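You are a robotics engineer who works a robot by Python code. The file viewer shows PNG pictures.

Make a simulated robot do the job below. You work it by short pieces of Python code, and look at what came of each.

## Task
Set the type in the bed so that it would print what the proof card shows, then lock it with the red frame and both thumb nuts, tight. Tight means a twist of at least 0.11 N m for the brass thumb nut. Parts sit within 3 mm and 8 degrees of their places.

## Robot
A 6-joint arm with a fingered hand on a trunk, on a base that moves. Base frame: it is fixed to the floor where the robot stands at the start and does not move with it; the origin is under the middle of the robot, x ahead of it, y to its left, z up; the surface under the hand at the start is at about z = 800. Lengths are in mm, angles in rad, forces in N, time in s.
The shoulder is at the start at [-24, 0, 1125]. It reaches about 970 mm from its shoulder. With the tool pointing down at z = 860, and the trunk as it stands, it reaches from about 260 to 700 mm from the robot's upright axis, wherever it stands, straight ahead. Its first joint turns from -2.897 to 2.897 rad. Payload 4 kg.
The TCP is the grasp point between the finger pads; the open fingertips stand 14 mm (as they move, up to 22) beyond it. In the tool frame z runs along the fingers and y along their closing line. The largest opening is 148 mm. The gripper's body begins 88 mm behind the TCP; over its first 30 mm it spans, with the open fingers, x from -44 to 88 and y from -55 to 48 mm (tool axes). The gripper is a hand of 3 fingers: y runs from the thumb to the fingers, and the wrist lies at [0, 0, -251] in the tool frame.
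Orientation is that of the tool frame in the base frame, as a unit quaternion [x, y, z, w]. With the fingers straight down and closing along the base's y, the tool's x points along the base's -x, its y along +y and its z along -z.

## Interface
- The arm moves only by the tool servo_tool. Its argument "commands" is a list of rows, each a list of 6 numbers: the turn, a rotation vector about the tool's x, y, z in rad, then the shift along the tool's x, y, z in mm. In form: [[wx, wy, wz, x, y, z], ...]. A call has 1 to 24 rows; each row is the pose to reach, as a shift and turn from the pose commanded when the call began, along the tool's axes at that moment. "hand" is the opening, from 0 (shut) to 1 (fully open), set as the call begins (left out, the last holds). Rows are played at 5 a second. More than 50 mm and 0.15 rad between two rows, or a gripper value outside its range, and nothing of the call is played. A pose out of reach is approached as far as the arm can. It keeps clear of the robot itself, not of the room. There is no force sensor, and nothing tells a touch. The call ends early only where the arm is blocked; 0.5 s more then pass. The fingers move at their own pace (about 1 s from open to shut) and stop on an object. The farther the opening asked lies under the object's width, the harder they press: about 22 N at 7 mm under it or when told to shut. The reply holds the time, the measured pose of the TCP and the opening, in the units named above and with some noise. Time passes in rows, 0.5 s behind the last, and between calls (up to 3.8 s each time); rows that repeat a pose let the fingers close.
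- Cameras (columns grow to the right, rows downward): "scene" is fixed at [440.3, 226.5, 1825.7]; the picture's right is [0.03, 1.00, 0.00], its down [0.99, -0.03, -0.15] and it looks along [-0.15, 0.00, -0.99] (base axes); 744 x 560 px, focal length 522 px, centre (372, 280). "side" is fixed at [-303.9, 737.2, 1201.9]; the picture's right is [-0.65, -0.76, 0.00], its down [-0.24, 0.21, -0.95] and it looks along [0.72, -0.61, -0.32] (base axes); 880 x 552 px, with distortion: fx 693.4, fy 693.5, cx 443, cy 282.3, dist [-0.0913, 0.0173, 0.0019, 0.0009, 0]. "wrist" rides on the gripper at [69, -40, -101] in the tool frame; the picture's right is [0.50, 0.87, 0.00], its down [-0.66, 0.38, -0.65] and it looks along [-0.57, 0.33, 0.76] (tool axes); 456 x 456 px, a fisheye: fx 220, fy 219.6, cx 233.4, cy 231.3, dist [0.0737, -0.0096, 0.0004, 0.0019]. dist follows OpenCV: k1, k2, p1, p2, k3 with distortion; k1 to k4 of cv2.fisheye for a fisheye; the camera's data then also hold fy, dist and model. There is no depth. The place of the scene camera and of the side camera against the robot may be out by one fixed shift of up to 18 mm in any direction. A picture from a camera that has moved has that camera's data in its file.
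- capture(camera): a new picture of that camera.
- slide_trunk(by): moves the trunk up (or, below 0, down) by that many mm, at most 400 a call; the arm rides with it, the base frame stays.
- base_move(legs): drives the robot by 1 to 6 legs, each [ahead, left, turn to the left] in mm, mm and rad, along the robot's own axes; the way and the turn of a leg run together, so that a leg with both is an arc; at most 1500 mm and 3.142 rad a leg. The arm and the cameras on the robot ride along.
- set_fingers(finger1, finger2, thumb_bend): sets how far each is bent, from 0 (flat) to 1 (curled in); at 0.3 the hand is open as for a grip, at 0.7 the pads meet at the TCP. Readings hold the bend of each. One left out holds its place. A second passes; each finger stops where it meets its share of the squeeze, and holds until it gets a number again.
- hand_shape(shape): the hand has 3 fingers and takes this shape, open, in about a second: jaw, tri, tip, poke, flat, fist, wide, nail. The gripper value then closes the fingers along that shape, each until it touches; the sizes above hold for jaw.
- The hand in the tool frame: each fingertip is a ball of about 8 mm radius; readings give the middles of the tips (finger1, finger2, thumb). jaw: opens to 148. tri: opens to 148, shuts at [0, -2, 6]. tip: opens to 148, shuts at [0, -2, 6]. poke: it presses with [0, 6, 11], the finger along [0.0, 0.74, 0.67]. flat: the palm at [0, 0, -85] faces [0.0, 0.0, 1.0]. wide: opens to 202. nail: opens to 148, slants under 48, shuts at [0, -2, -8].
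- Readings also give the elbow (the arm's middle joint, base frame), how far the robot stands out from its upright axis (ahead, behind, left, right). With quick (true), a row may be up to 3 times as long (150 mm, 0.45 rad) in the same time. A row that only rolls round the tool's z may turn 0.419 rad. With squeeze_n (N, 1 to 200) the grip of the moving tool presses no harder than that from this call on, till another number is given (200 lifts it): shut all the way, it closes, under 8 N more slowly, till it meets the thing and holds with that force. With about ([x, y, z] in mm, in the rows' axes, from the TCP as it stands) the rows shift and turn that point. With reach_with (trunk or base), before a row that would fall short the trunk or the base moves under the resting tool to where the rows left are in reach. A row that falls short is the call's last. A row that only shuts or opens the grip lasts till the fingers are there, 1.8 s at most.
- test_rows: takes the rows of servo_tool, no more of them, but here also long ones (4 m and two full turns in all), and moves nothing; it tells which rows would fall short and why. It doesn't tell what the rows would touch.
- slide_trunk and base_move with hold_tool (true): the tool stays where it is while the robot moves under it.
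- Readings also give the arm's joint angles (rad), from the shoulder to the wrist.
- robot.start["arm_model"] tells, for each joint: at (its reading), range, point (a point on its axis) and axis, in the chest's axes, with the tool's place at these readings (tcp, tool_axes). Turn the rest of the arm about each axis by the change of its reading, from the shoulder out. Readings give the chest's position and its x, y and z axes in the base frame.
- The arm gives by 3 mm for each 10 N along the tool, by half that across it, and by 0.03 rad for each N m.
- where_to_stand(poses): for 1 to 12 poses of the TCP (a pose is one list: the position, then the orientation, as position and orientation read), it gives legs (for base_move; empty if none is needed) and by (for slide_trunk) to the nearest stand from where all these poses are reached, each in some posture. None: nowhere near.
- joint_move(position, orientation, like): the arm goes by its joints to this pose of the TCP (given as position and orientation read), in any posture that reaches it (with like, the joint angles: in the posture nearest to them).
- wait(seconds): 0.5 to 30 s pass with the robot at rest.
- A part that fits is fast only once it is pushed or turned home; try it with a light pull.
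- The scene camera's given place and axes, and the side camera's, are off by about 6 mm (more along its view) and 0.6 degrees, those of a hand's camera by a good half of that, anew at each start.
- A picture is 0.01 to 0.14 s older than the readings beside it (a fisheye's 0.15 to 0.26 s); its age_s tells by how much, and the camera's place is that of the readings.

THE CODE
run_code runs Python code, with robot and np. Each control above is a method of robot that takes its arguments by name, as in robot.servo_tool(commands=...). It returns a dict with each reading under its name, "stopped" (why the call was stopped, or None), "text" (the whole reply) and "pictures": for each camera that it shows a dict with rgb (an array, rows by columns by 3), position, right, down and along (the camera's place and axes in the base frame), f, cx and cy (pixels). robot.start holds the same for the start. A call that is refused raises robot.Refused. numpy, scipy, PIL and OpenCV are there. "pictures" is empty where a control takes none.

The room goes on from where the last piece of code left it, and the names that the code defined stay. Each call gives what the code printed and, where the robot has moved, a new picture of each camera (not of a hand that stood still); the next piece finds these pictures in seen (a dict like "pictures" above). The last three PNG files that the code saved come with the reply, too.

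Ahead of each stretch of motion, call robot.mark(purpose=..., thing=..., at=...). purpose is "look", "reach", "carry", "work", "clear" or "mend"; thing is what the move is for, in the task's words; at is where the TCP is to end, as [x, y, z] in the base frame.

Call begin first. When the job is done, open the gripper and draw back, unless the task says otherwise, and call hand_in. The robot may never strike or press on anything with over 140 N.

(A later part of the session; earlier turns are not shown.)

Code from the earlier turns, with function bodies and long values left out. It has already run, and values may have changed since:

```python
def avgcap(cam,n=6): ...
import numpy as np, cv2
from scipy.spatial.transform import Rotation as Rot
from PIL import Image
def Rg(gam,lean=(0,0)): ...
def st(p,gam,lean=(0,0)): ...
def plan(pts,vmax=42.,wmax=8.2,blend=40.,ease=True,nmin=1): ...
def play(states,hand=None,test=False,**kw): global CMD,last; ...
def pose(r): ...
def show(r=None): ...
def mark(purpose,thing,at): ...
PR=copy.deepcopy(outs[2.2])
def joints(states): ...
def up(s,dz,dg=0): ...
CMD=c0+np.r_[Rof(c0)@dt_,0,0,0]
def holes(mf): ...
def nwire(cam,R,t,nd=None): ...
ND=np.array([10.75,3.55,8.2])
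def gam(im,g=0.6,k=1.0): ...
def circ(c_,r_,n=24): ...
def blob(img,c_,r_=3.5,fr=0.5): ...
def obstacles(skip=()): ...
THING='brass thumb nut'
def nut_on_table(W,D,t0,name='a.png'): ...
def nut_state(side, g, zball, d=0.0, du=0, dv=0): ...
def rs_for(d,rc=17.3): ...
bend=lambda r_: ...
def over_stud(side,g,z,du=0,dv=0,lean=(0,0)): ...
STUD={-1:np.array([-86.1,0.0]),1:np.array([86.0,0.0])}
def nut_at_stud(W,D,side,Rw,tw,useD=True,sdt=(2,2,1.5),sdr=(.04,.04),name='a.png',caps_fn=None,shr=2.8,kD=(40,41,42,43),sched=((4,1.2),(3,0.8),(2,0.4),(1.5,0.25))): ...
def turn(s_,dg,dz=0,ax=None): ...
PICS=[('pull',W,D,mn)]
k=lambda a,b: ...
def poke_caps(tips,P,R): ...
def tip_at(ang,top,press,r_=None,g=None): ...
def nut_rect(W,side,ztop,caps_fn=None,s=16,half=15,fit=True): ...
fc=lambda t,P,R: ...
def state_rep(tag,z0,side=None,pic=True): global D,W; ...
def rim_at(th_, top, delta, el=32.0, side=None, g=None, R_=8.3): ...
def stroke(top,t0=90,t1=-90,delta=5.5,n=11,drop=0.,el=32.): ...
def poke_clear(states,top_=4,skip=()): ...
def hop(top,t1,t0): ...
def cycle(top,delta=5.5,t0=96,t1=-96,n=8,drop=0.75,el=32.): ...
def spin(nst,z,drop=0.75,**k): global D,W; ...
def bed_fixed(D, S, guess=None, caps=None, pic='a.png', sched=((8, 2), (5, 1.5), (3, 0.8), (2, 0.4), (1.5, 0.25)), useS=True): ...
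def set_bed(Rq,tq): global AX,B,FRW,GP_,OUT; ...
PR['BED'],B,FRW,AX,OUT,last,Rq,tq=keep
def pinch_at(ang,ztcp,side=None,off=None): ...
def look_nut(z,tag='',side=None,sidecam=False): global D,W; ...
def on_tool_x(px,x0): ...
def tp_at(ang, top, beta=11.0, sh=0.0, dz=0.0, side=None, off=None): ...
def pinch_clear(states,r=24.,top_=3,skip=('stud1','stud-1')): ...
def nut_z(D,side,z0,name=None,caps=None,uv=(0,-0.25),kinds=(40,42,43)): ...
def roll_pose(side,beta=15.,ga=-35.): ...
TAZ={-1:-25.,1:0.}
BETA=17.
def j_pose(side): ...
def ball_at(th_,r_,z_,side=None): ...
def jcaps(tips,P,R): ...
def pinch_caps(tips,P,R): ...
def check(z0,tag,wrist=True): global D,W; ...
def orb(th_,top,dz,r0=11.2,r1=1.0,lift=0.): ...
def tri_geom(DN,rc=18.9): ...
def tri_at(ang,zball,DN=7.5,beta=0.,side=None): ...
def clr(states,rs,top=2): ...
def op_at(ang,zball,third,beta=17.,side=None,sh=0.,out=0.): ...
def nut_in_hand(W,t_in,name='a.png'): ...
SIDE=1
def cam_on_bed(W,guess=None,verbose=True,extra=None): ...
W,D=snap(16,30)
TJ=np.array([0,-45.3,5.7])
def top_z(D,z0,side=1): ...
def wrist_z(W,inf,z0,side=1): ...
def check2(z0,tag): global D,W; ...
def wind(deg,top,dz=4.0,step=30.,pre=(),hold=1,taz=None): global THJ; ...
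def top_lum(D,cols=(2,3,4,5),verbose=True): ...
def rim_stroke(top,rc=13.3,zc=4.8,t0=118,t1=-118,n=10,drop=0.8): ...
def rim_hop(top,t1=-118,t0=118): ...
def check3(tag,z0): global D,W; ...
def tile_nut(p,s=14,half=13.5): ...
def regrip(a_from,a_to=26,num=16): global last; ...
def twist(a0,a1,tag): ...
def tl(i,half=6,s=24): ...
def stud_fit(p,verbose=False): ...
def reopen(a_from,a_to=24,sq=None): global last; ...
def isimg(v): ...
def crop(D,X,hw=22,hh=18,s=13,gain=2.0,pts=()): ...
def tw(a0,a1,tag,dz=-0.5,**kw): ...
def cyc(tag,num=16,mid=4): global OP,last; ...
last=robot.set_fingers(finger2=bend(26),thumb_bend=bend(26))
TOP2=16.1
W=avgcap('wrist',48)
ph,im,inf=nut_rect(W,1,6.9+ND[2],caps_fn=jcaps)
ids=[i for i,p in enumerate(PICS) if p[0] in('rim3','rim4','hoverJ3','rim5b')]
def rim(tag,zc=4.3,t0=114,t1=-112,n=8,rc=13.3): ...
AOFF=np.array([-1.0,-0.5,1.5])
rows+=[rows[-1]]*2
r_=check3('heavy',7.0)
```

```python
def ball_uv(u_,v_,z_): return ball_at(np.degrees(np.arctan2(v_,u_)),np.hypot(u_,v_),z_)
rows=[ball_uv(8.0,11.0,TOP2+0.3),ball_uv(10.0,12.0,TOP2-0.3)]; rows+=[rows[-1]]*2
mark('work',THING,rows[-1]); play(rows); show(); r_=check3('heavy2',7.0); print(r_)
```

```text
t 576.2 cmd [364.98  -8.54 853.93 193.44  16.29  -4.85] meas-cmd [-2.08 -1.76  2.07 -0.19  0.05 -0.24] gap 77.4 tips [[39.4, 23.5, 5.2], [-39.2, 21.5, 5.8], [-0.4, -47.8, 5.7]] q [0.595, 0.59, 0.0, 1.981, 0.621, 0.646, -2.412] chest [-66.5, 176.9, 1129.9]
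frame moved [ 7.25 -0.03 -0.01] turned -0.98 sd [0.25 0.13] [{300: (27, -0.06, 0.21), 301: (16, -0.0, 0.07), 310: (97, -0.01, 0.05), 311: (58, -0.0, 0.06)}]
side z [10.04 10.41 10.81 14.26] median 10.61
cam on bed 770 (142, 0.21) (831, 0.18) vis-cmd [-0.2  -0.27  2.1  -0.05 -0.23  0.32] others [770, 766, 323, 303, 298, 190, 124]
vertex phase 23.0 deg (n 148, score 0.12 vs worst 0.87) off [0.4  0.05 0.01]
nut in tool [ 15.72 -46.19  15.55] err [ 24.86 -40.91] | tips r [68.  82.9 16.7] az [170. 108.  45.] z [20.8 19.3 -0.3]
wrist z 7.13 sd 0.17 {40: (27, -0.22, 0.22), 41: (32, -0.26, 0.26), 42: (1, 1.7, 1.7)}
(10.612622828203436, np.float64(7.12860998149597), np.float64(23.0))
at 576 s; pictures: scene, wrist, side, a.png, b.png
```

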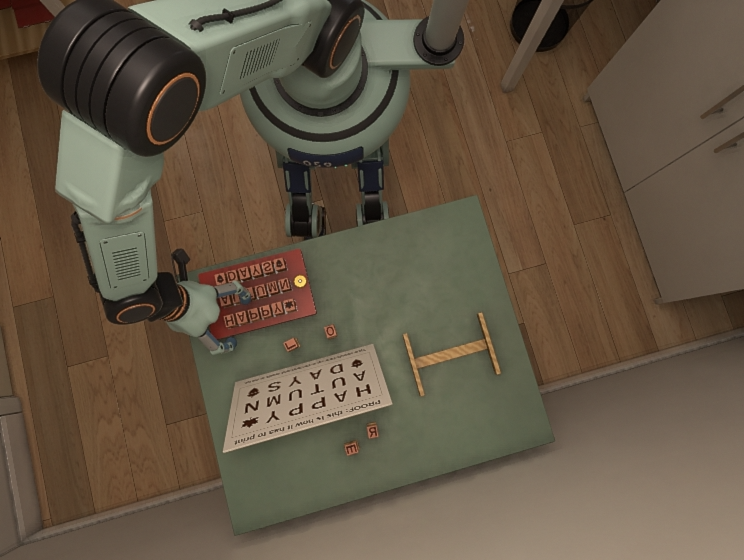

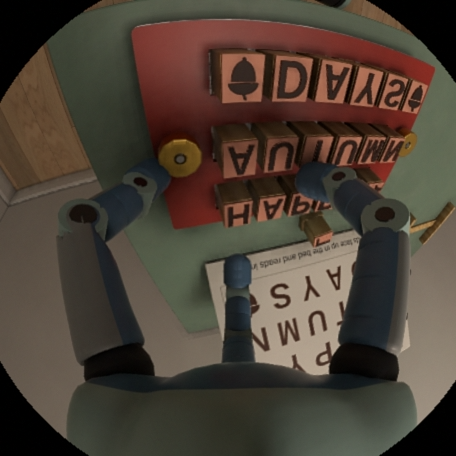

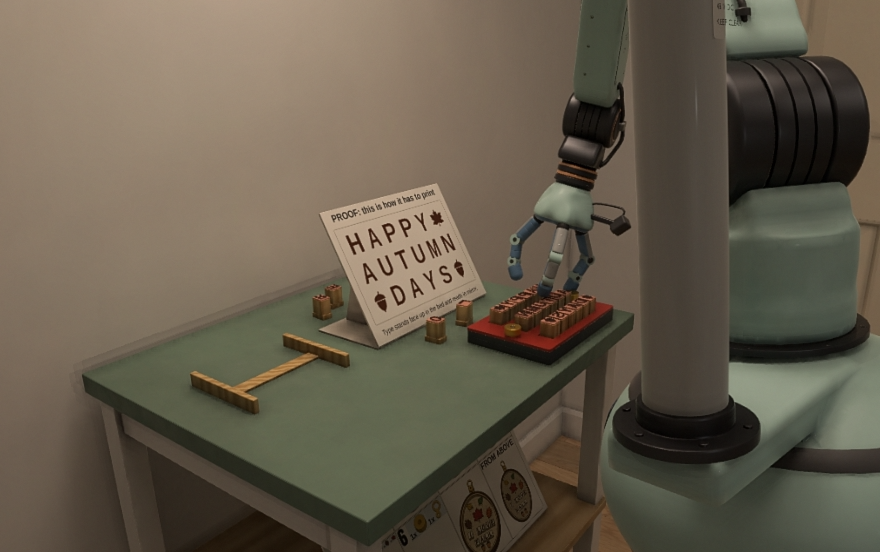

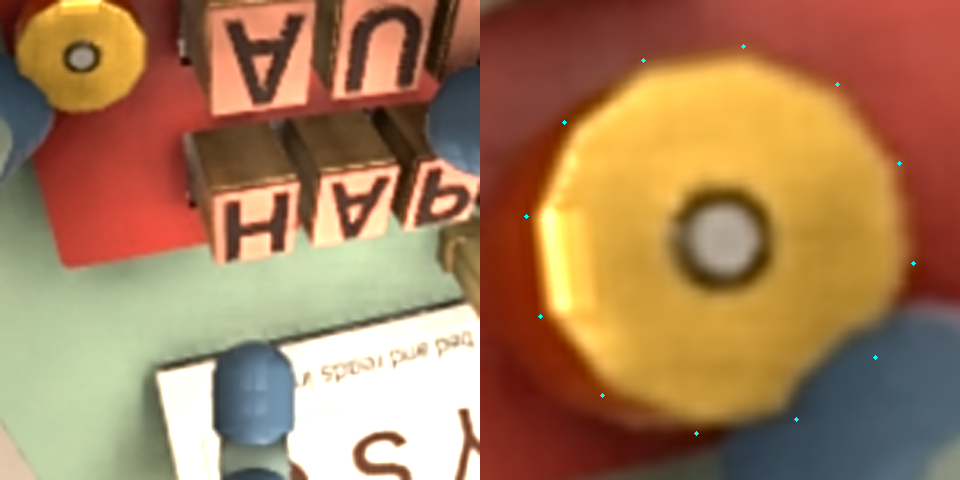

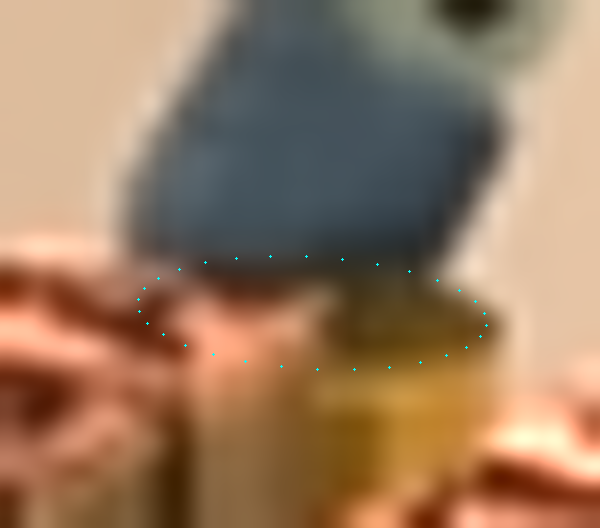

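```python
def side_drag(t0,t1,r0,r1,tag,z=-0.8,n=3):
    rows=[ball_at(t0+(t1-t0)*(i+1)/n,r0+(r1-r0)*min(1,(i+1)/max(1,n-1)),TOP2+z) for i in range(n)]; rows+=[rows[-1]]*2
    mark('work',THING,rows[-1]); play(rows); show(); r_=check3(tag,7.0); print(r_); return r_
r_=side_drag(50,12,15.6,16.0,'light1')
```

```text
t 577.7 cmd [357.85 -16.05 853.43 193.44  16.29  -4.85] meas-cmd [ 2.35  0.65  2.27  0.17 -0.07 -0.28] gap 70.3 tips [[38.4, 21.8, 6.6], [-39.2, 21.5, 5.8], [0.0, -40.8, 4.5]] q [0.609, 0.59, 0.0, 1.986, 0.625, 0.644, -2.435] chest [-65.1, 178.0, 1129.6]
frame moved [ 7.49 -0.8  -0.  ] turned -1.58 sd [0.25 0.13] [{300: (26, -0.06, 0.2), 301: (17, 0.02, 0.08), 310: (98, -0.01, 0.03), 311: (58, 0.01, 0.08)}]
BED MOVED
bed [316.84  41.13 820.94  12.49] AX [335.44 -42.83 820.94] check 0.00011809781794952982
side z [11.25 10.29 14.59  5.98] median 10.77
cam on bed 724 (142, 0.19) (808, 0.21) vis-cmd [ 2.99  1.97  1.58  0.   -0.34  0.03] others [724, 724, 724, 723, 718, 717, 164]
vertex phase 21.0 deg (n 160, score 0.21 vs worst 0.93) off [ 0.48 -0.08  0.  ]
nut in tool [ 16.02 -41.54  15.8 ] err [ 25.16 -36.27] | tips r [62.2 79.7 16.2] az [172. 107.  52.] z [17.8 18.5  1.9]
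wrist z 6.78 sd 0.16 {40: (28, -0.15, 0.21), 41: (31, -0.1, 0.2), 42: (6, -0.36, 0.36)}
(10.770098820993205, np.float64(6.784456283827694), np.float64(21.0))
at 578 s; pictures: scene, wrist, side, a.png, b.png
```

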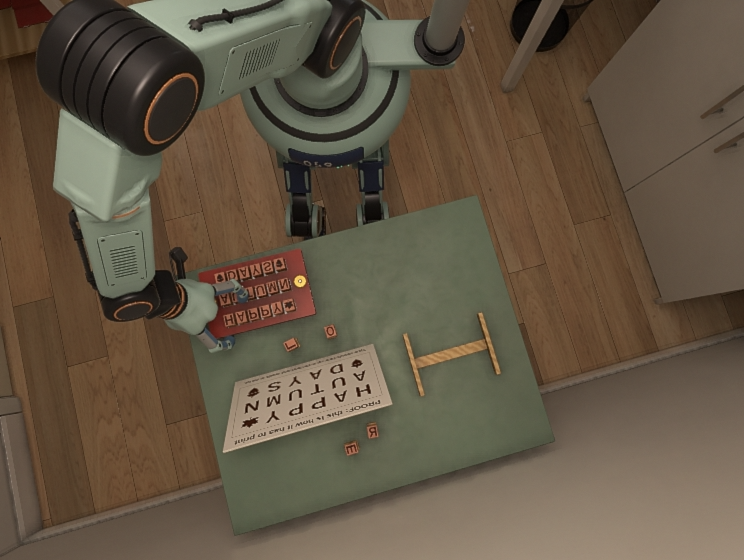

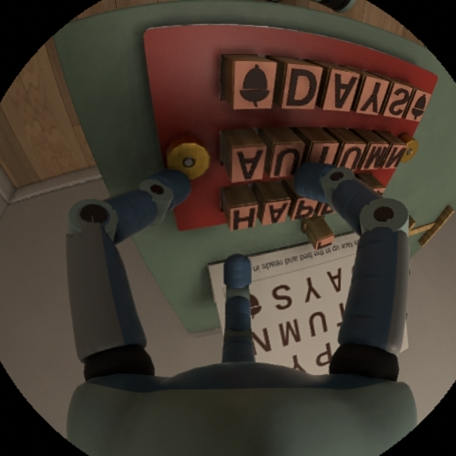

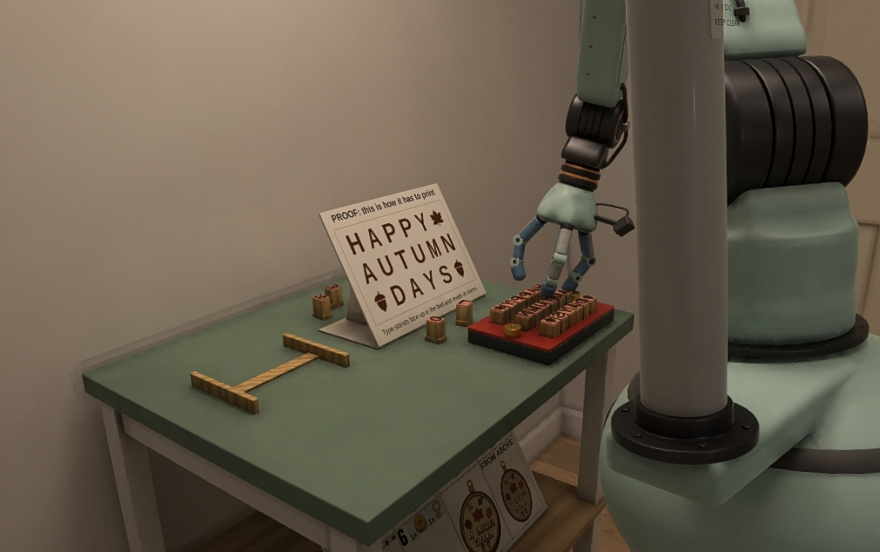

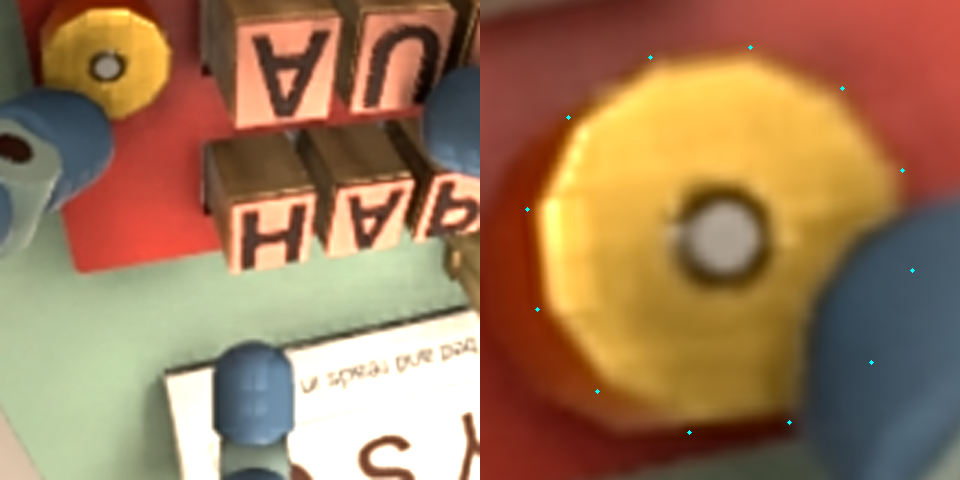

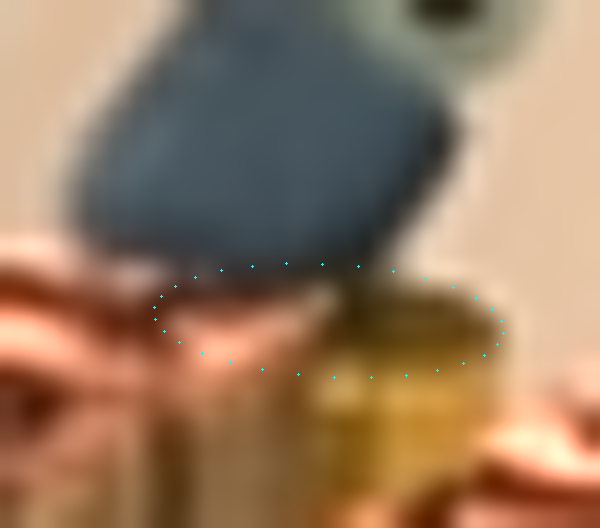

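```python
rel=[ball_at(40,21,TOP2+3.0),ball_at(40,22.5,TOP2+13),ball_at(40,22.5,TOP2+24)]
print('cmd now',CMD); print(np.round(rel,1)); print(clr(rel,(45,45,45),3))
_sv=(SIDE,TJ.copy(),dict(TAZ),BETA)
SIDE=-1; TJ=np.array([0,-60.,6.]); TAZ[-1]=85.; BETA=16.
hv=ball_at(118,23,TOP2+22); path=plan([rel[-1],up(rel[-1],10),up(hv,12),hv],blend=25.)
print(len(path),np.round(path,1)); print(clr(path,(60,60,60),4),joints(path))
dr=[ball_at(118,23,TOP2+8),ball_at(118,22.5,TOP2-0.8),ball_at(114,15,TOP2-1),ball_at(100,13.5,TOP2-1),ball_at(75,13.5,TOP2-1),ball_at(50,13.5,TOP2-1)]
print(clr(dr,(60,60,60),5),joints(dr))
SIDE,TJ,TAZ,BETA=_sv[0],_sv[1],_sv[2],_sv[3]
```

```text
cmd now [357.85 -16.05 853.43 193.44  16.29  -4.85]
[[365.6 -15.4 857.2 192.5  16.2  -5.1]
 [366.8 -16.3 867.2 192.5  16.2  -5.1]
 [366.8 -16.3 878.2 192.5  16.2  -5.1]]
[('(1, 1)', 4.8), ('(1, 2)', 6.1), ('bed', 6.6)]
10 [[365.5 -10.4 887.1 189.6  15.6  -5.6]
 [362.    5.5 888.8 181.9  13.9  -6.9]
 [358.4  21.5 889.2 174.2  12.2  -8.1]
 [354.9  37.5 889.7 166.4  10.6  -9.4]
 [351.3  53.4 890.1 158.7   8.9 -10.7]
 [347.7  69.4 890.5 151.    7.2 -12. ]
 [344.2  85.4 891.  143.3   5.5 -13.3]
 [340.6 101.3 891.2 135.5   3.8 -14.5]
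 [337.8 114.1 889.5 129.3   2.5 -15.6]
 [336.9 117.9 879.8 127.5   2.1 -15.9]]
[('(2, 5)', 9.9), ('(1, 5)', 10.6), ('(1, 0)', 14.8), ('(1, 1)', 15.8)] j4 1.99..2.47 j5 0.58..1.79 j6 0.13..0.69 j7 -2.30..-1.69 err 0.0
[('(2, 5)', 2.0), ('bed', 2.7), ('(1, 5)', 6.0), ('(0, 3)', 9.9), ('(0, 4)', 11.9)] j4 2.45..2.46 j5 2.10..2.38 j6 0.14..0.16 j7 -2.65..-2.43 err 0.0
at 578 s; pictures: none, as the robot has not moved
```

```python
def ballL(th_,r_,z_,taz,laz,beta,rj,side=-1):
    g=OUT[side]+taz-60; a=np.radians(OUT[side]+laz); w=(np.cross([0,0,1.],[np.cos(a),np.sin(a),0])*beta)[:2]; a_=np.radians(OUT[side]+th_); ax=PR['BED'][:3]+B@np.r_[STUD[side],0]
    return st(ax+[r_*np.cos(a_),r_*np.sin(a_),z_]-Rg(g,w)@[0,-rj,6.]-AOFF,g,w)
prof=[(112,23,8),(112,22.5,-0.8),(108,15,-1),(95,13.5,-1),(72,13.5,-1),(50,13.5,-1)]
for taz in (85,60,40):
  for laz in (60,40,20,0):
    for beta in (17,):
        a=(taz,laz,beta,60.); hv=ballL(112,23,TOP2+22,*a); dr=[ballL(t,r,TOP2+z,*a) for t,r,z in prof]
        path=plan([rel[-1],up(rel[-1],10),up(hv,12),hv],blend=25.)
        print(a,len(path),clr(dr,(60,60,60),3),joints(list(path)+dr), joints(list(path)+dr[:1])[-40:])
```

```text
(85, 60, 17, 60.0) 11 [('bed', 2.7), ('(2, 5)', 5.2), ('(1, 5)', 8.2)] j4 1.99..2.49 j5 0.27..1.13 j6 -0.16..0.68 j7 -2.30..-0.52 err 0.0 3 j6 -0.13..0.68 j7 -2.30..-0.57 err 0.0
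(85, 40, 17, 60.0) 11 [('bed', 2.7), ('(2, 5)', 6.1), ('(1, 5)', 8.2)] j4 1.99..2.46 j5 -2.06..0.59 j6 0.10..0.68 j7 -2.29..1.88 err 0.0 .59 j6 0.10..0.68 j7 -2.29..1.75 err 0.0
(85, 20, 17, 60.0) 11 [('bed', 2.7), ('O', 4.4), ('(2, 5)', 6.3)] j4 1.99..2.40 j5 -1.47..0.57 j6 0.19..0.68 j7 -2.29..1.34 err 0.0 .57 j6 0.19..0.68 j7 -2.29..1.25 err 0.0
(85, 0, 17, 60.0) 11 [('bed', 2.7), ('O', 3.0), ('(2, 5)', 6.3)] j4 1.99..2.32 j5 -1.07..0.56 j6 0.29..0.68 j7 -2.28..0.95 err 0.0 .56 j6 0.29..0.68 j7 -2.28..0.89 err 0.0
(60, 60, 17, 60.0) 13 [('bed', 2.7), ('(2, 5)', 6.0), ('(0, 2)', 7.4)] j4 1.99..2.49 j5 0.58..3.38 j6 0.03..0.69 j7 -3.21..-1.22 err 0.0 22 j6 0.03..0.69 j7 -3.11..-1.22 err 0.0
(60, 40, 17, 60.0) 14 [('bed', 2.7), ('(2, 5)', 6.3), ('(1, 5)', 8.2)] j4 1.99..2.46 j5 -2.16..0.58 j6 0.09..0.69 j7 -2.29..2.34 err 0.0 .58 j6 0.09..0.69 j7 -2.29..2.20 err 0.0
(60, 20, 17, 60.0) 14 [('bed', 2.7), ('(2, 5)', 6.3), ('(1, 5)', 8.2)] j4 1.99..2.40 j5 -1.49..0.57 j6 0.19..0.69 j7 -2.29..1.72 err 0.0 .57 j6 0.19..0.69 j7 -2.29..1.61 err 0.0
(60, 0, 17, 60.0) 14 [('bed', 2.7), ('O', 5.6), ('(2, 5)', 6.3)] j4 1.98..2.33 j5 -1.07..0.56 j6 0.30..0.69 j7 -2.28..1.31 err 0.0 .56 j6 0.30..0.69 j7 -2.28..1.26 err 0.0
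(40, 60, 17, 60.0) 16 [('(1, 2)', 0.6), ('(1, 1)', 1.0), ('bed', 2.7)] j4 1.98..2.50 j5 0.57..3.19 j6 0.06..0.69 j7 -2.72..-1.09 err 0.0 98 j6 0.06..0.69 j7 -2.59..-1.09 err 0.0
(40, 40, 17, 60.0) 16 [('bed', 2.7), ('(2, 5)', 6.3), ('(1, 2)', 7.4)] j4 1.98..2.48 j5 -2.35..0.58 j6 0.07..0.69 j7 -2.29..2.82 err 0.0 .58 j6 0.07..0.69 j7 -2.29..2.69 err 0.0
(40, 20, 17, 60.0) 16 [('bed', 2.7), ('(2, 5)', 6.3), ('(1, 5)', 8.2)] j4 1.98..2.43 j5 -1.58..0.57 j6 0.18..0.69 j7 -2.29..2.11 err 0.0 .57 j6 0.18..0.69 j7 -2.29..1.99 err 0.0
(40, 0, 17, 60.0) 16 [('bed', 2.7), ('(2, 5)', 6.3), ('(1, 5)', 8.2)] j4 1.98..2.35 j5 -1.11..0.56 j6 0.29..0.69 j7 -2.28..1.66 err 0.0 .56 j6 0.29..0.69 j7 -2.28..1.59 err 0.0
at 578 s; pictures: none, as the robot has not moved
```

```python
LA=(60.,5.,17.,60.)
mark('clear',THING,rel[-1]); play(rel+[rel[-1]]); show(); r_=check3('nut2done',7.0); print(r_,'protrude %.2f'%stud_fit(PICS[-1])[0])
import shutil
Image.open('a.png').save('c.png')
hv=ballL(112,23,TOP2+22,*LA); path=plan([CMD,up(CMD,12),up(hv,14),hv],blend=25.)
print(len(path),clr(path,(60,60,60),3),joints(path),THING)
```

```text
t 578.9 cmd [366.82 -16.31 878.23 192.49  16.21  -5.12] meas-cmd [-2.42 -1.69 -2.33  0.07 -0.17 -0.25] gap 73.6 tips [[39.2, 21.5, 6.5], [-39.2, 21.5, 5.8], [0.1, -44.9, 6.6]] q [0.611, 0.548, 0.0, 1.972, 0.586, 0.688, -2.367] chest [-66.5, 177.2, 1129.7]
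frame moved [ 7.69 -0.82 -0.  ] turned -1.61 sd [0.24 0.13] [{300: (26, -0.1, 0.2), 301: (20, -0.01, 0.06), 310: (98, -0.01, 0.03), 311: (58, 0.02, 0.1)}]
side z [7.32 7.49 6.64 6.69] median 7.01
cam on bed 742 (175, 0.23) (868, 0.24) vis-cmd [-0.48 -0.01 -0.11 -0.06 -0.62  0.17] others [742, 740, 739, 467, 460, 325, 217]
vertex phase 21.5 deg (n 190, score 0.10 vs worst 0.88) off [ 0.49  0.04 -0.  ]
nut in tool [ 21.18 -47.73  38.29] err [ 30.31 -42.45] | tips r [60.2 83.2 22. ] az [167. 103.  44.] z [40.8 41.5 22. ]
wrist z 6.90 sd 0.20 {40: (40, -0.04, 0.19), 41: (32, -0.01, 0.13), 42: (4, 1.33, 1.33)}
(7.005123814796036, np.float64(6.9039268266483305), np.float64(21.5)) protrude 0.26
14 [('(2, 5)', 10.7), ('(1, 5)', 12.4), ('(1, 0)', 21.2)] j4 1.98..2.34 j5 -0.99..0.56 j6 0.28..0.69 j7 -2.28..1.22 err 0.0 brass thumb nut
at 579 s; pictures: scene, wrist, side, a.png, b.png, c.png
```

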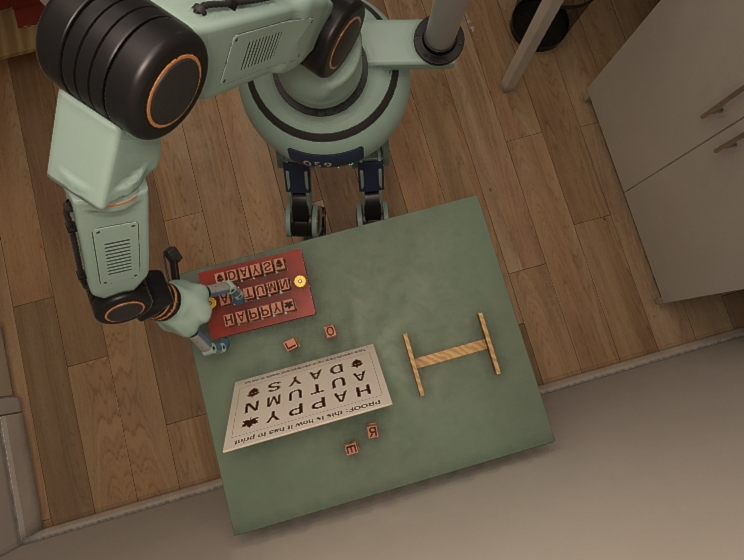

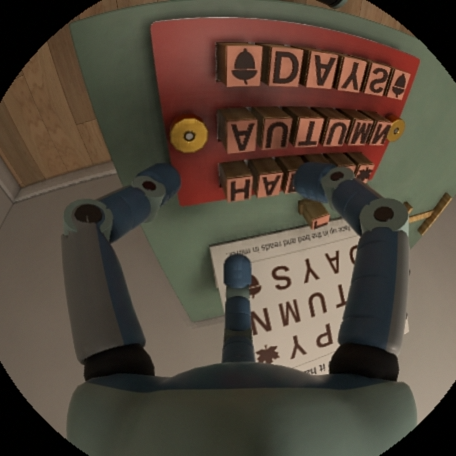

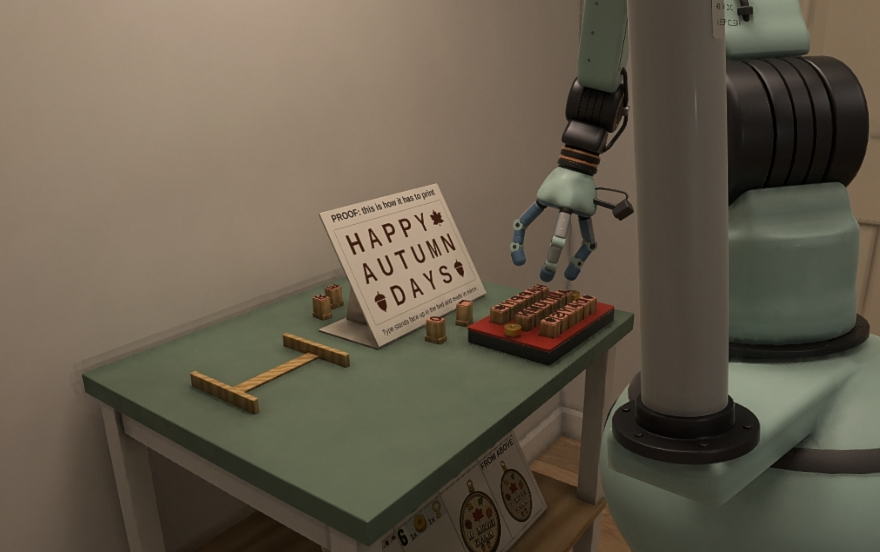

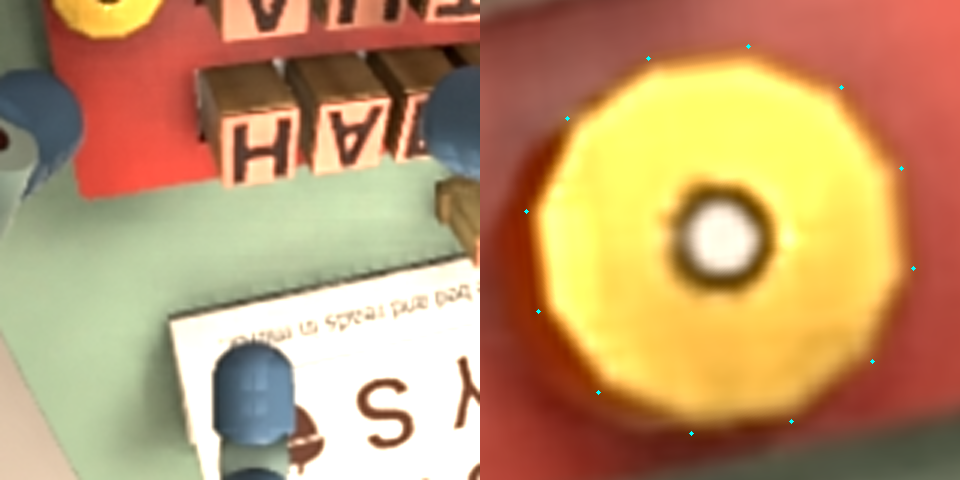

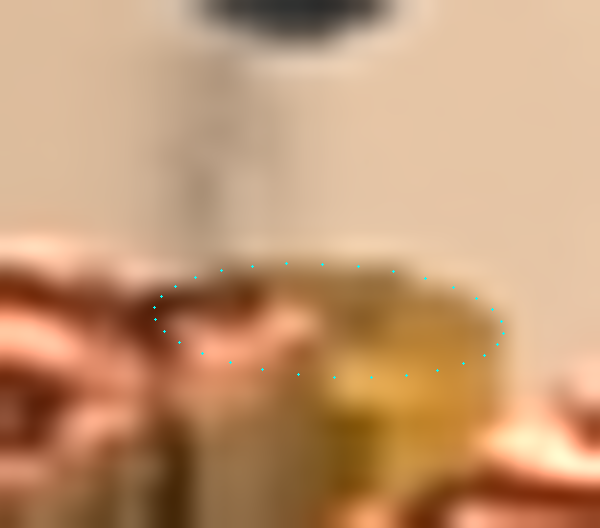

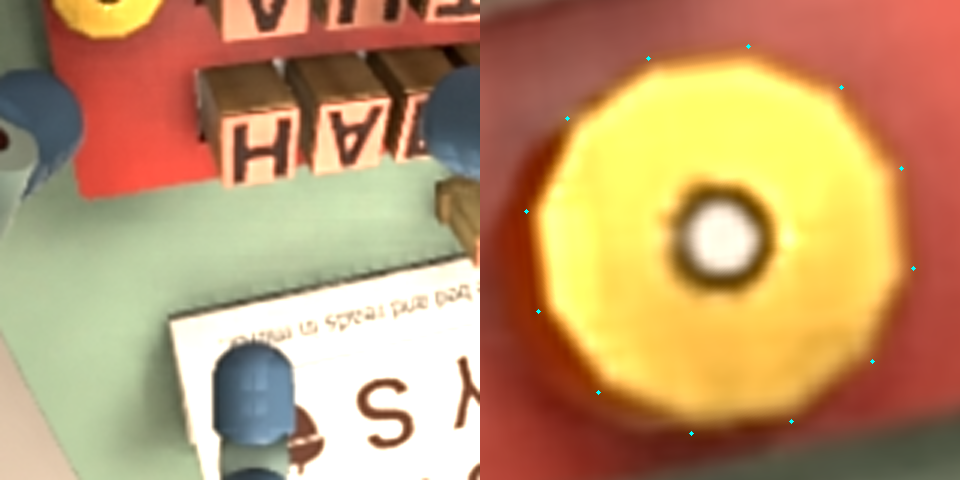

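```python
SIDE=-1
def checkL(tag):
    global W,D
    D=avgcap('side',40); Ra,ta=bed_fixed(D,None,FRW,caps=jcaps(last['fingertips'],*pose(last)),pic=None,useS=False,sched=((6,2),(4,1.2),(3,0.8),(2,0.4),(1.5,0.25)))
    if np.linalg.norm((ta-FRW[1])[:2])>0.7 or abs(np.degrees(Rot.from_matrix(FRW[0].T@Ra).as_rotvec()[2]))>0.4: print('BED MOVED'); set_bed(Ra,ta)
    D_=D; ph,it,inf=look_nut(7.0,tag); D=D_
    Image.fromarray(crop(D,PR['BED'][:3]+B@np.r_[STUD[-1],14],40,32,9)).save('b.png'); print('phase rel bed %.1f'%((ph-PR['BED'][3])%30),'protrude %.2f'%stud_fit(PICS[-1])[0]); return ph
mark('reach',THING,hv); play(list(path)+[hv],hand=0.703); show(); print(checkL('hoverL'))
```

```text
t 582.2 cmd [336.18  97.6  873.34 102.49 -16.21  -5.11] meas-cmd [-0.88 -1.7   0.56  0.07  0.03 -0.06] gap 101.9 tips [[51.8, 29.1, 6.3], [-52.4, 29.6, 5.8], [-0.1, -60.0, 5.7]] q [0.03, 0.375, 0.0, 2.344, -0.983, 0.332, 1.218] chest [-66.7, 177.2, 1129.7]
frame moved [ 7.61 -0.8  -0.  ] turned -1.62 sd [0.29 0.13] [{300: (26, -0.21, 0.22), 301: (21, -0.01, 0.04), 310: (98, -0.05, 0.05), 311: (38, 0.01, 0.08)}]
cam on bed 637 (181, 0.24) (844, 0.32) vis-cmd [ 0.21  0.41  0.67 -0.14 -0.25  0.04] others [637, 634, 634, 634, 634, 633, 630]
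vertex phase 1.0 deg (n 242, score 0.12 vs worst 0.88) off [ 0.46 -0.24  0.  ]
nut in tool [ 23.45 -51.69  33.13] err [ 32.59 -46.42] | tips r [83.7 98.6 21.1] az [ -95. -162. -249.] z [23.2 49.1 21.3]
phase rel bed 18.5 protrude 0.03
1.0
at 582 s; pictures: scene, wrist, side, a.png, b.png
```

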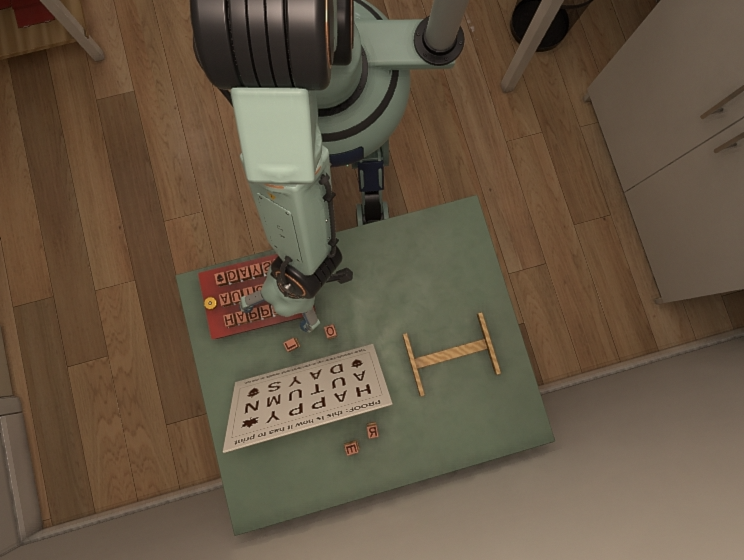

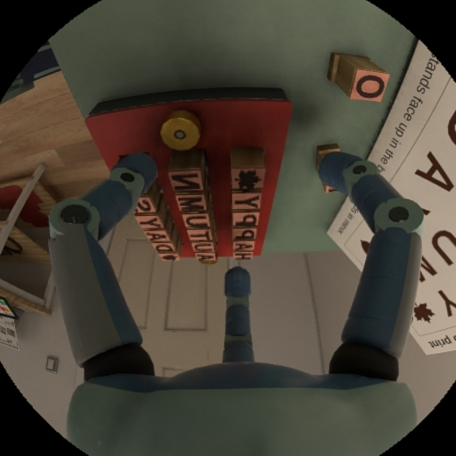

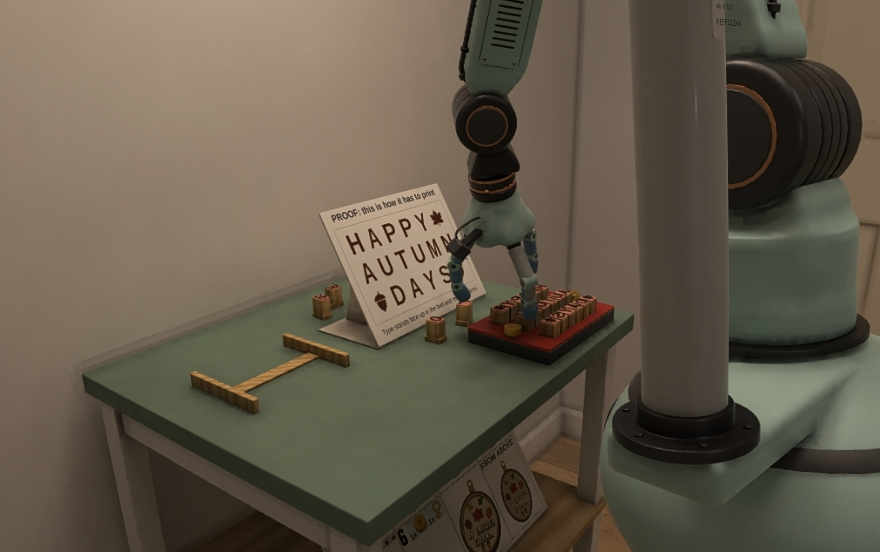

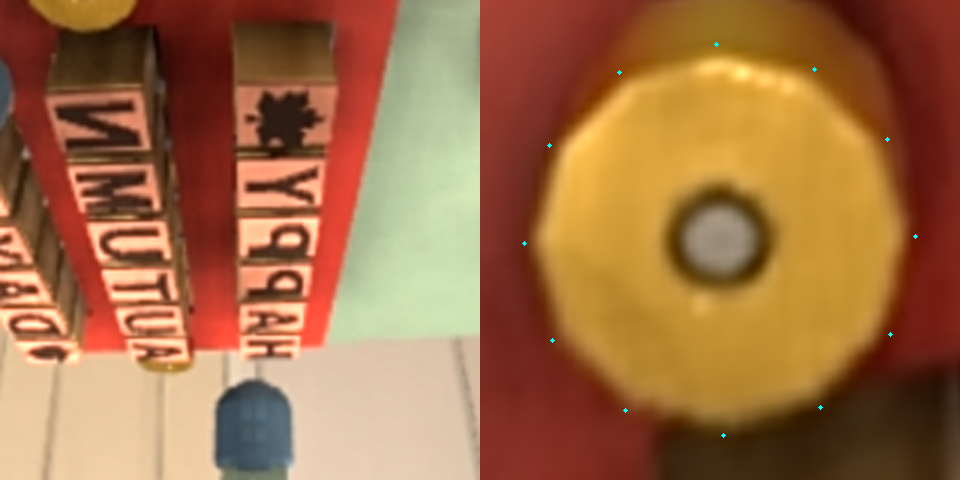

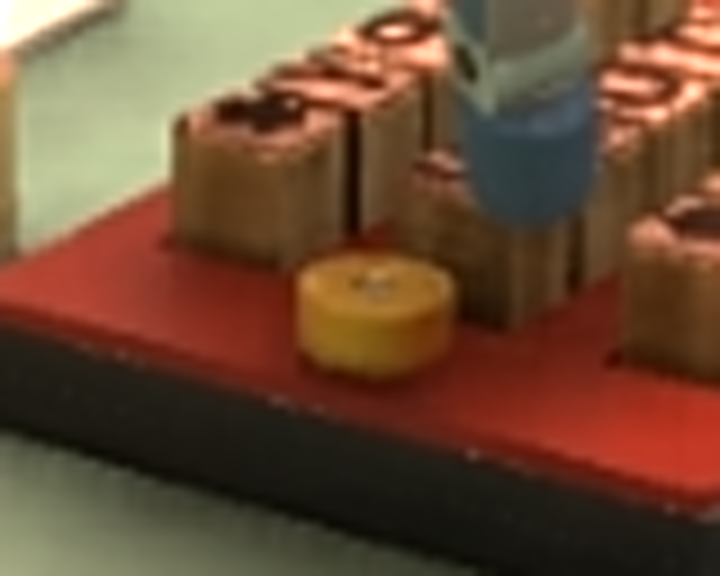

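```python
AOFF=np.array([0.4,0.3,1.0])
prof=[(110,23,10),(110,22.5,1.5),(109,19,-1.0),(106,14,-1.2),(90,13.3,-1.2),(70,13.3,-1.2)]
dr=[ballL(t,r,TOP2+z,*LA) for t,r,z in prof]
c_=clr([CMD]+dr+[ballL(45,14,TOP2-1.2,*LA),ballL(45,24,TOP2-1,*LA)],(60,60,60),6); print(c_)
if dict(c_).get('O',99)>4 and dict(c_).get('L',99)>4:
    mark('work',THING,dr[-1]); play(dr+[dr[-1]]*2); show(); print(checkL('dragL1'))
```

```text
[('bed', 2.5), ('O', 2.5), ('(2, 5)', 6.8), ('(1, 5)', 8.4), ('(0, 2)', 8.4), ('(0, 3)', 8.4)]
at 582 s; pictures: none, as the robot has not moved
```

```python
LA=(60.,8.,17.,52.)
prof=[(110,23,19),(110,23,9),(110,22.5,1.5),(109,19,-1.0),(106,14,-1.2),(90,13.3,-1.2),(70,13.3,-1.2)]
dr=[ballL(t,r,TOP2+z,*LA) for t,r,z in prof]
c_=clr(dr+[ballL(45,14,TOP2-1.2,*LA),ballL(60,24,TOP2-1,*LA)],(52,52,52),6); print(c_,joints(dr))
if dict(c_).get('O',99)>6 and dict(c_).get('L',99)>6:
    mark('work',THING,dr[-1]); play(dr+[dr[-1]]*2,hand=0.595); show(); print(checkL('dragL1'))
```

```text
[('bed', 2.5), ('(0, 3)', 5.3), ('(0, 4)', 5.7), ('(2, 5)', 6.8), ('(0, 2)', 7.9), ('(1, 5)', 8.4)] j4 2.36..2.38 j5 -1.25..-1.11 j6 0.29..0.30 j7 1.35..1.51 err 0.0
t 584.5 cmd [332.8  113.82 849.93 102.49 -15.92  -5.95] meas-cmd [-2.6  -2.12 -0.03  0.07  0.07 -0.26] gap 89.1 tips [[45.1, 26.0, 5.9], [-45.1, 24.9, 5.8], [-0.1, -53.2, 6.0]] q [-0.01, 0.436, 0.0, 2.37, -1.257, 0.293, 1.541] chest [-67.0, 177.0, 1129.7]
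frame moved [ 7.55 -0.79 -0.  ] turned -1.63 sd [0.31 0.13] [{300: (26, -0.18, 0.2), 301: (22, 0.03, 0.08), 310: (98, -0.04, 0.06), 311: (31, -0.01, 0.08)}]
cam on bed 648 (133, 0.24) (792, 0.24) vis-cmd [-1.83 -2.43 -0.08 -0.08 -0.43 -0.33] others [648, 648, 646, 646, 645, 397, 381]
vertex phase 1.5 deg (n 196, score 0.15 vs worst 0.85) off [ 0.84  0.16 -0.  ]
nut in tool [  6.7  -38.53  13.75] err [ 15.83 -33.25] | tips r [74.8 75.9 16.8] az [ -87. -158. -282.] z [ 1.4 22.5 -3. ]
phase rel bed 19.0 protrude 0.16
1.5
at 585 s; pictures: scene, wrist, side, a.png, b.png
```

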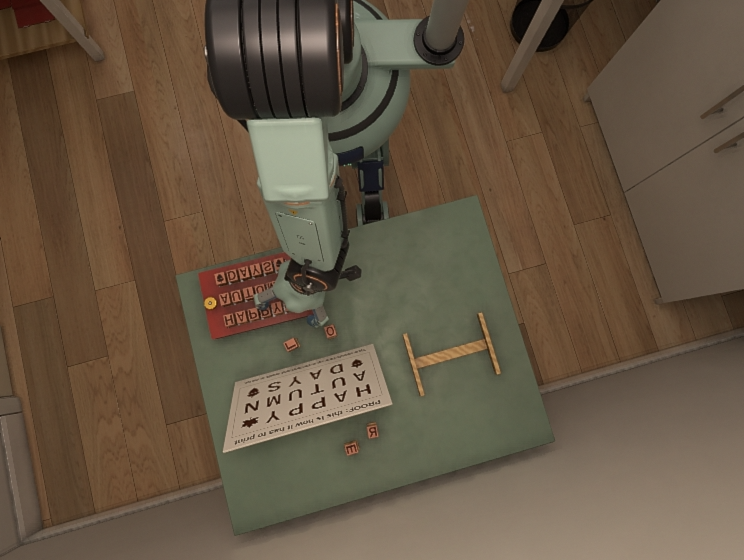

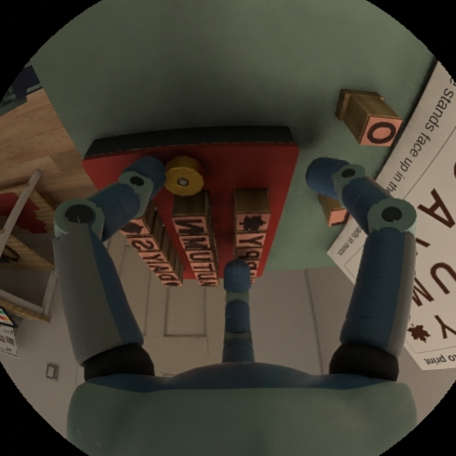

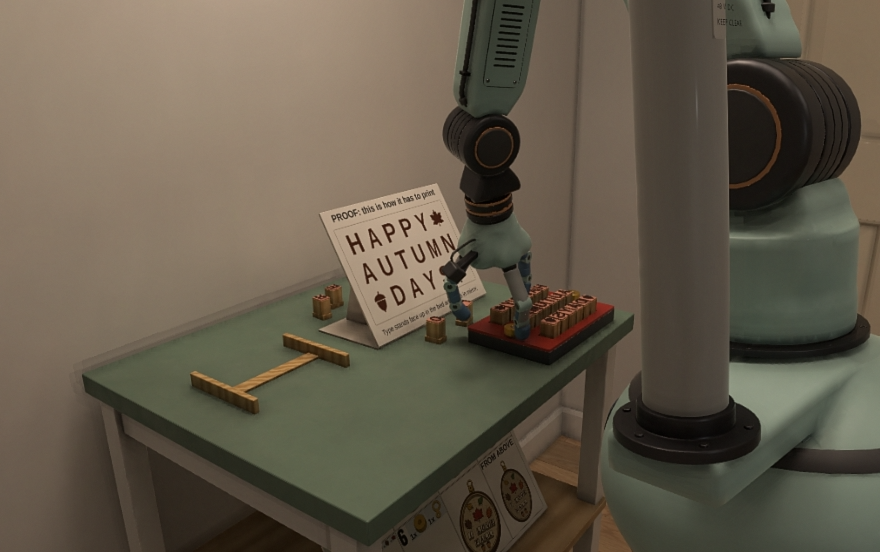

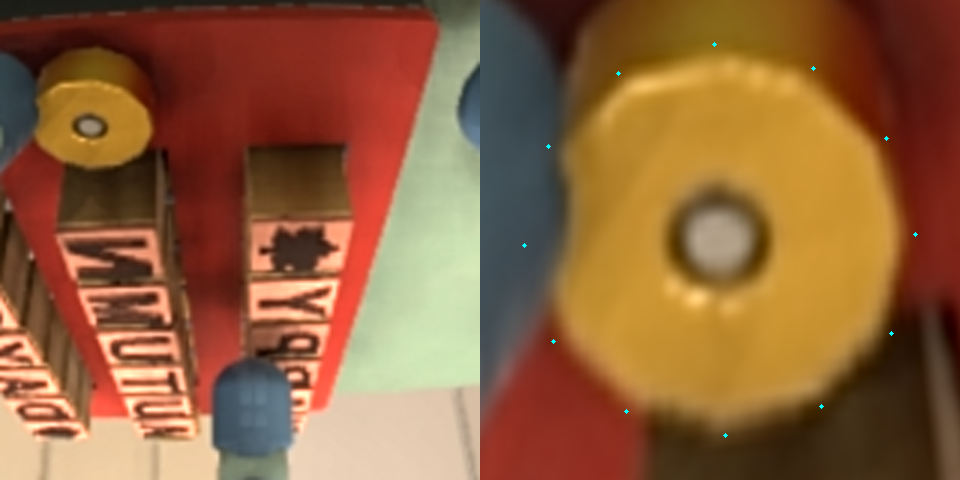

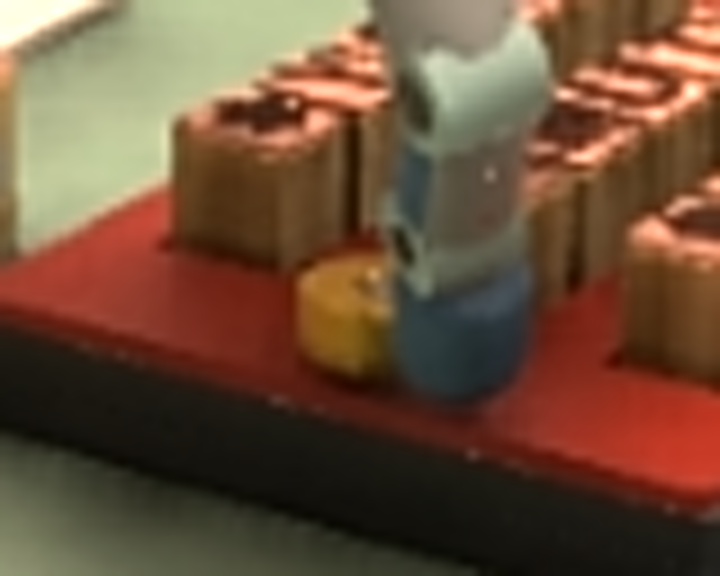

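```python
prof=[(66,11.2,-0.8),(50,10.6,-0.6),(34,11.0,-0.6)]
dr=[ballL(t,r,TOP2+z,*LA) for t,r,z in prof]; print(clr(dr,(52,52,52),5))
mark('work',THING,dr[-1]); play(dr+[dr[-1]]*2); show(); print(checkL('dragL2'))
```

```text
[('bed', 2.9), ('(0, 3)', 5.7), ('(0, 4)', 6.5), ('O', 9.7), ('(0, 2)', 15.0)]
t 585.7 cmd [338.01 119.65 850.53 102.49 -15.92  -5.95] meas-cmd [-3.11 -2.45  0.47  0.16  0.09 -0.27] gap 87.9 tips [[45.1, 26.0, 5.9], [-45.1, 24.9, 5.8], [-0.1, -53.2, 6.0]] q [-0.024, 0.44, 0.0, 2.353, -1.201, 0.304, 1.497] chest [-67.2, 178.0, 1129.3]
frame moved [ 6.63  1.94 -0.01] turned -3.65 sd [0.29 0.14] [{300: (24, -0.2, 0.21), 301: (23, 0.03, 0.09), 310: (98, -0.03, 0.05), 311: (35, 0.01, 0.05)}]
BED MOVED
bed [319.31  42.63 820.94  10.42] AX [303.4  127.2  820.94] check 0.00014977926274159492
cam on bed 601 (121, 0.09) (714, 0.23) vis-cmd [-2.04 -3.93 -0.69 -0.32 -0.4  -0.21] others [601, 601, 597, 595, 595, 592, 206]
vertex phase 29.0 deg (n 203, score 0.18 vs worst 0.86) off [ 1.25  0.13 -0.01]
nut in tool [  4.31 -37.29  14.62] err [ 13.44 -32.02] | tips r [75.1 73.4 17.5] az [ -83. -156.   70.] z [ 1.4 22.4 -2.9]
phase rel bed 18.6 protrude 0.12
29.0
at 586 s; pictures: scene, wrist, side, a.png, b.png
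```

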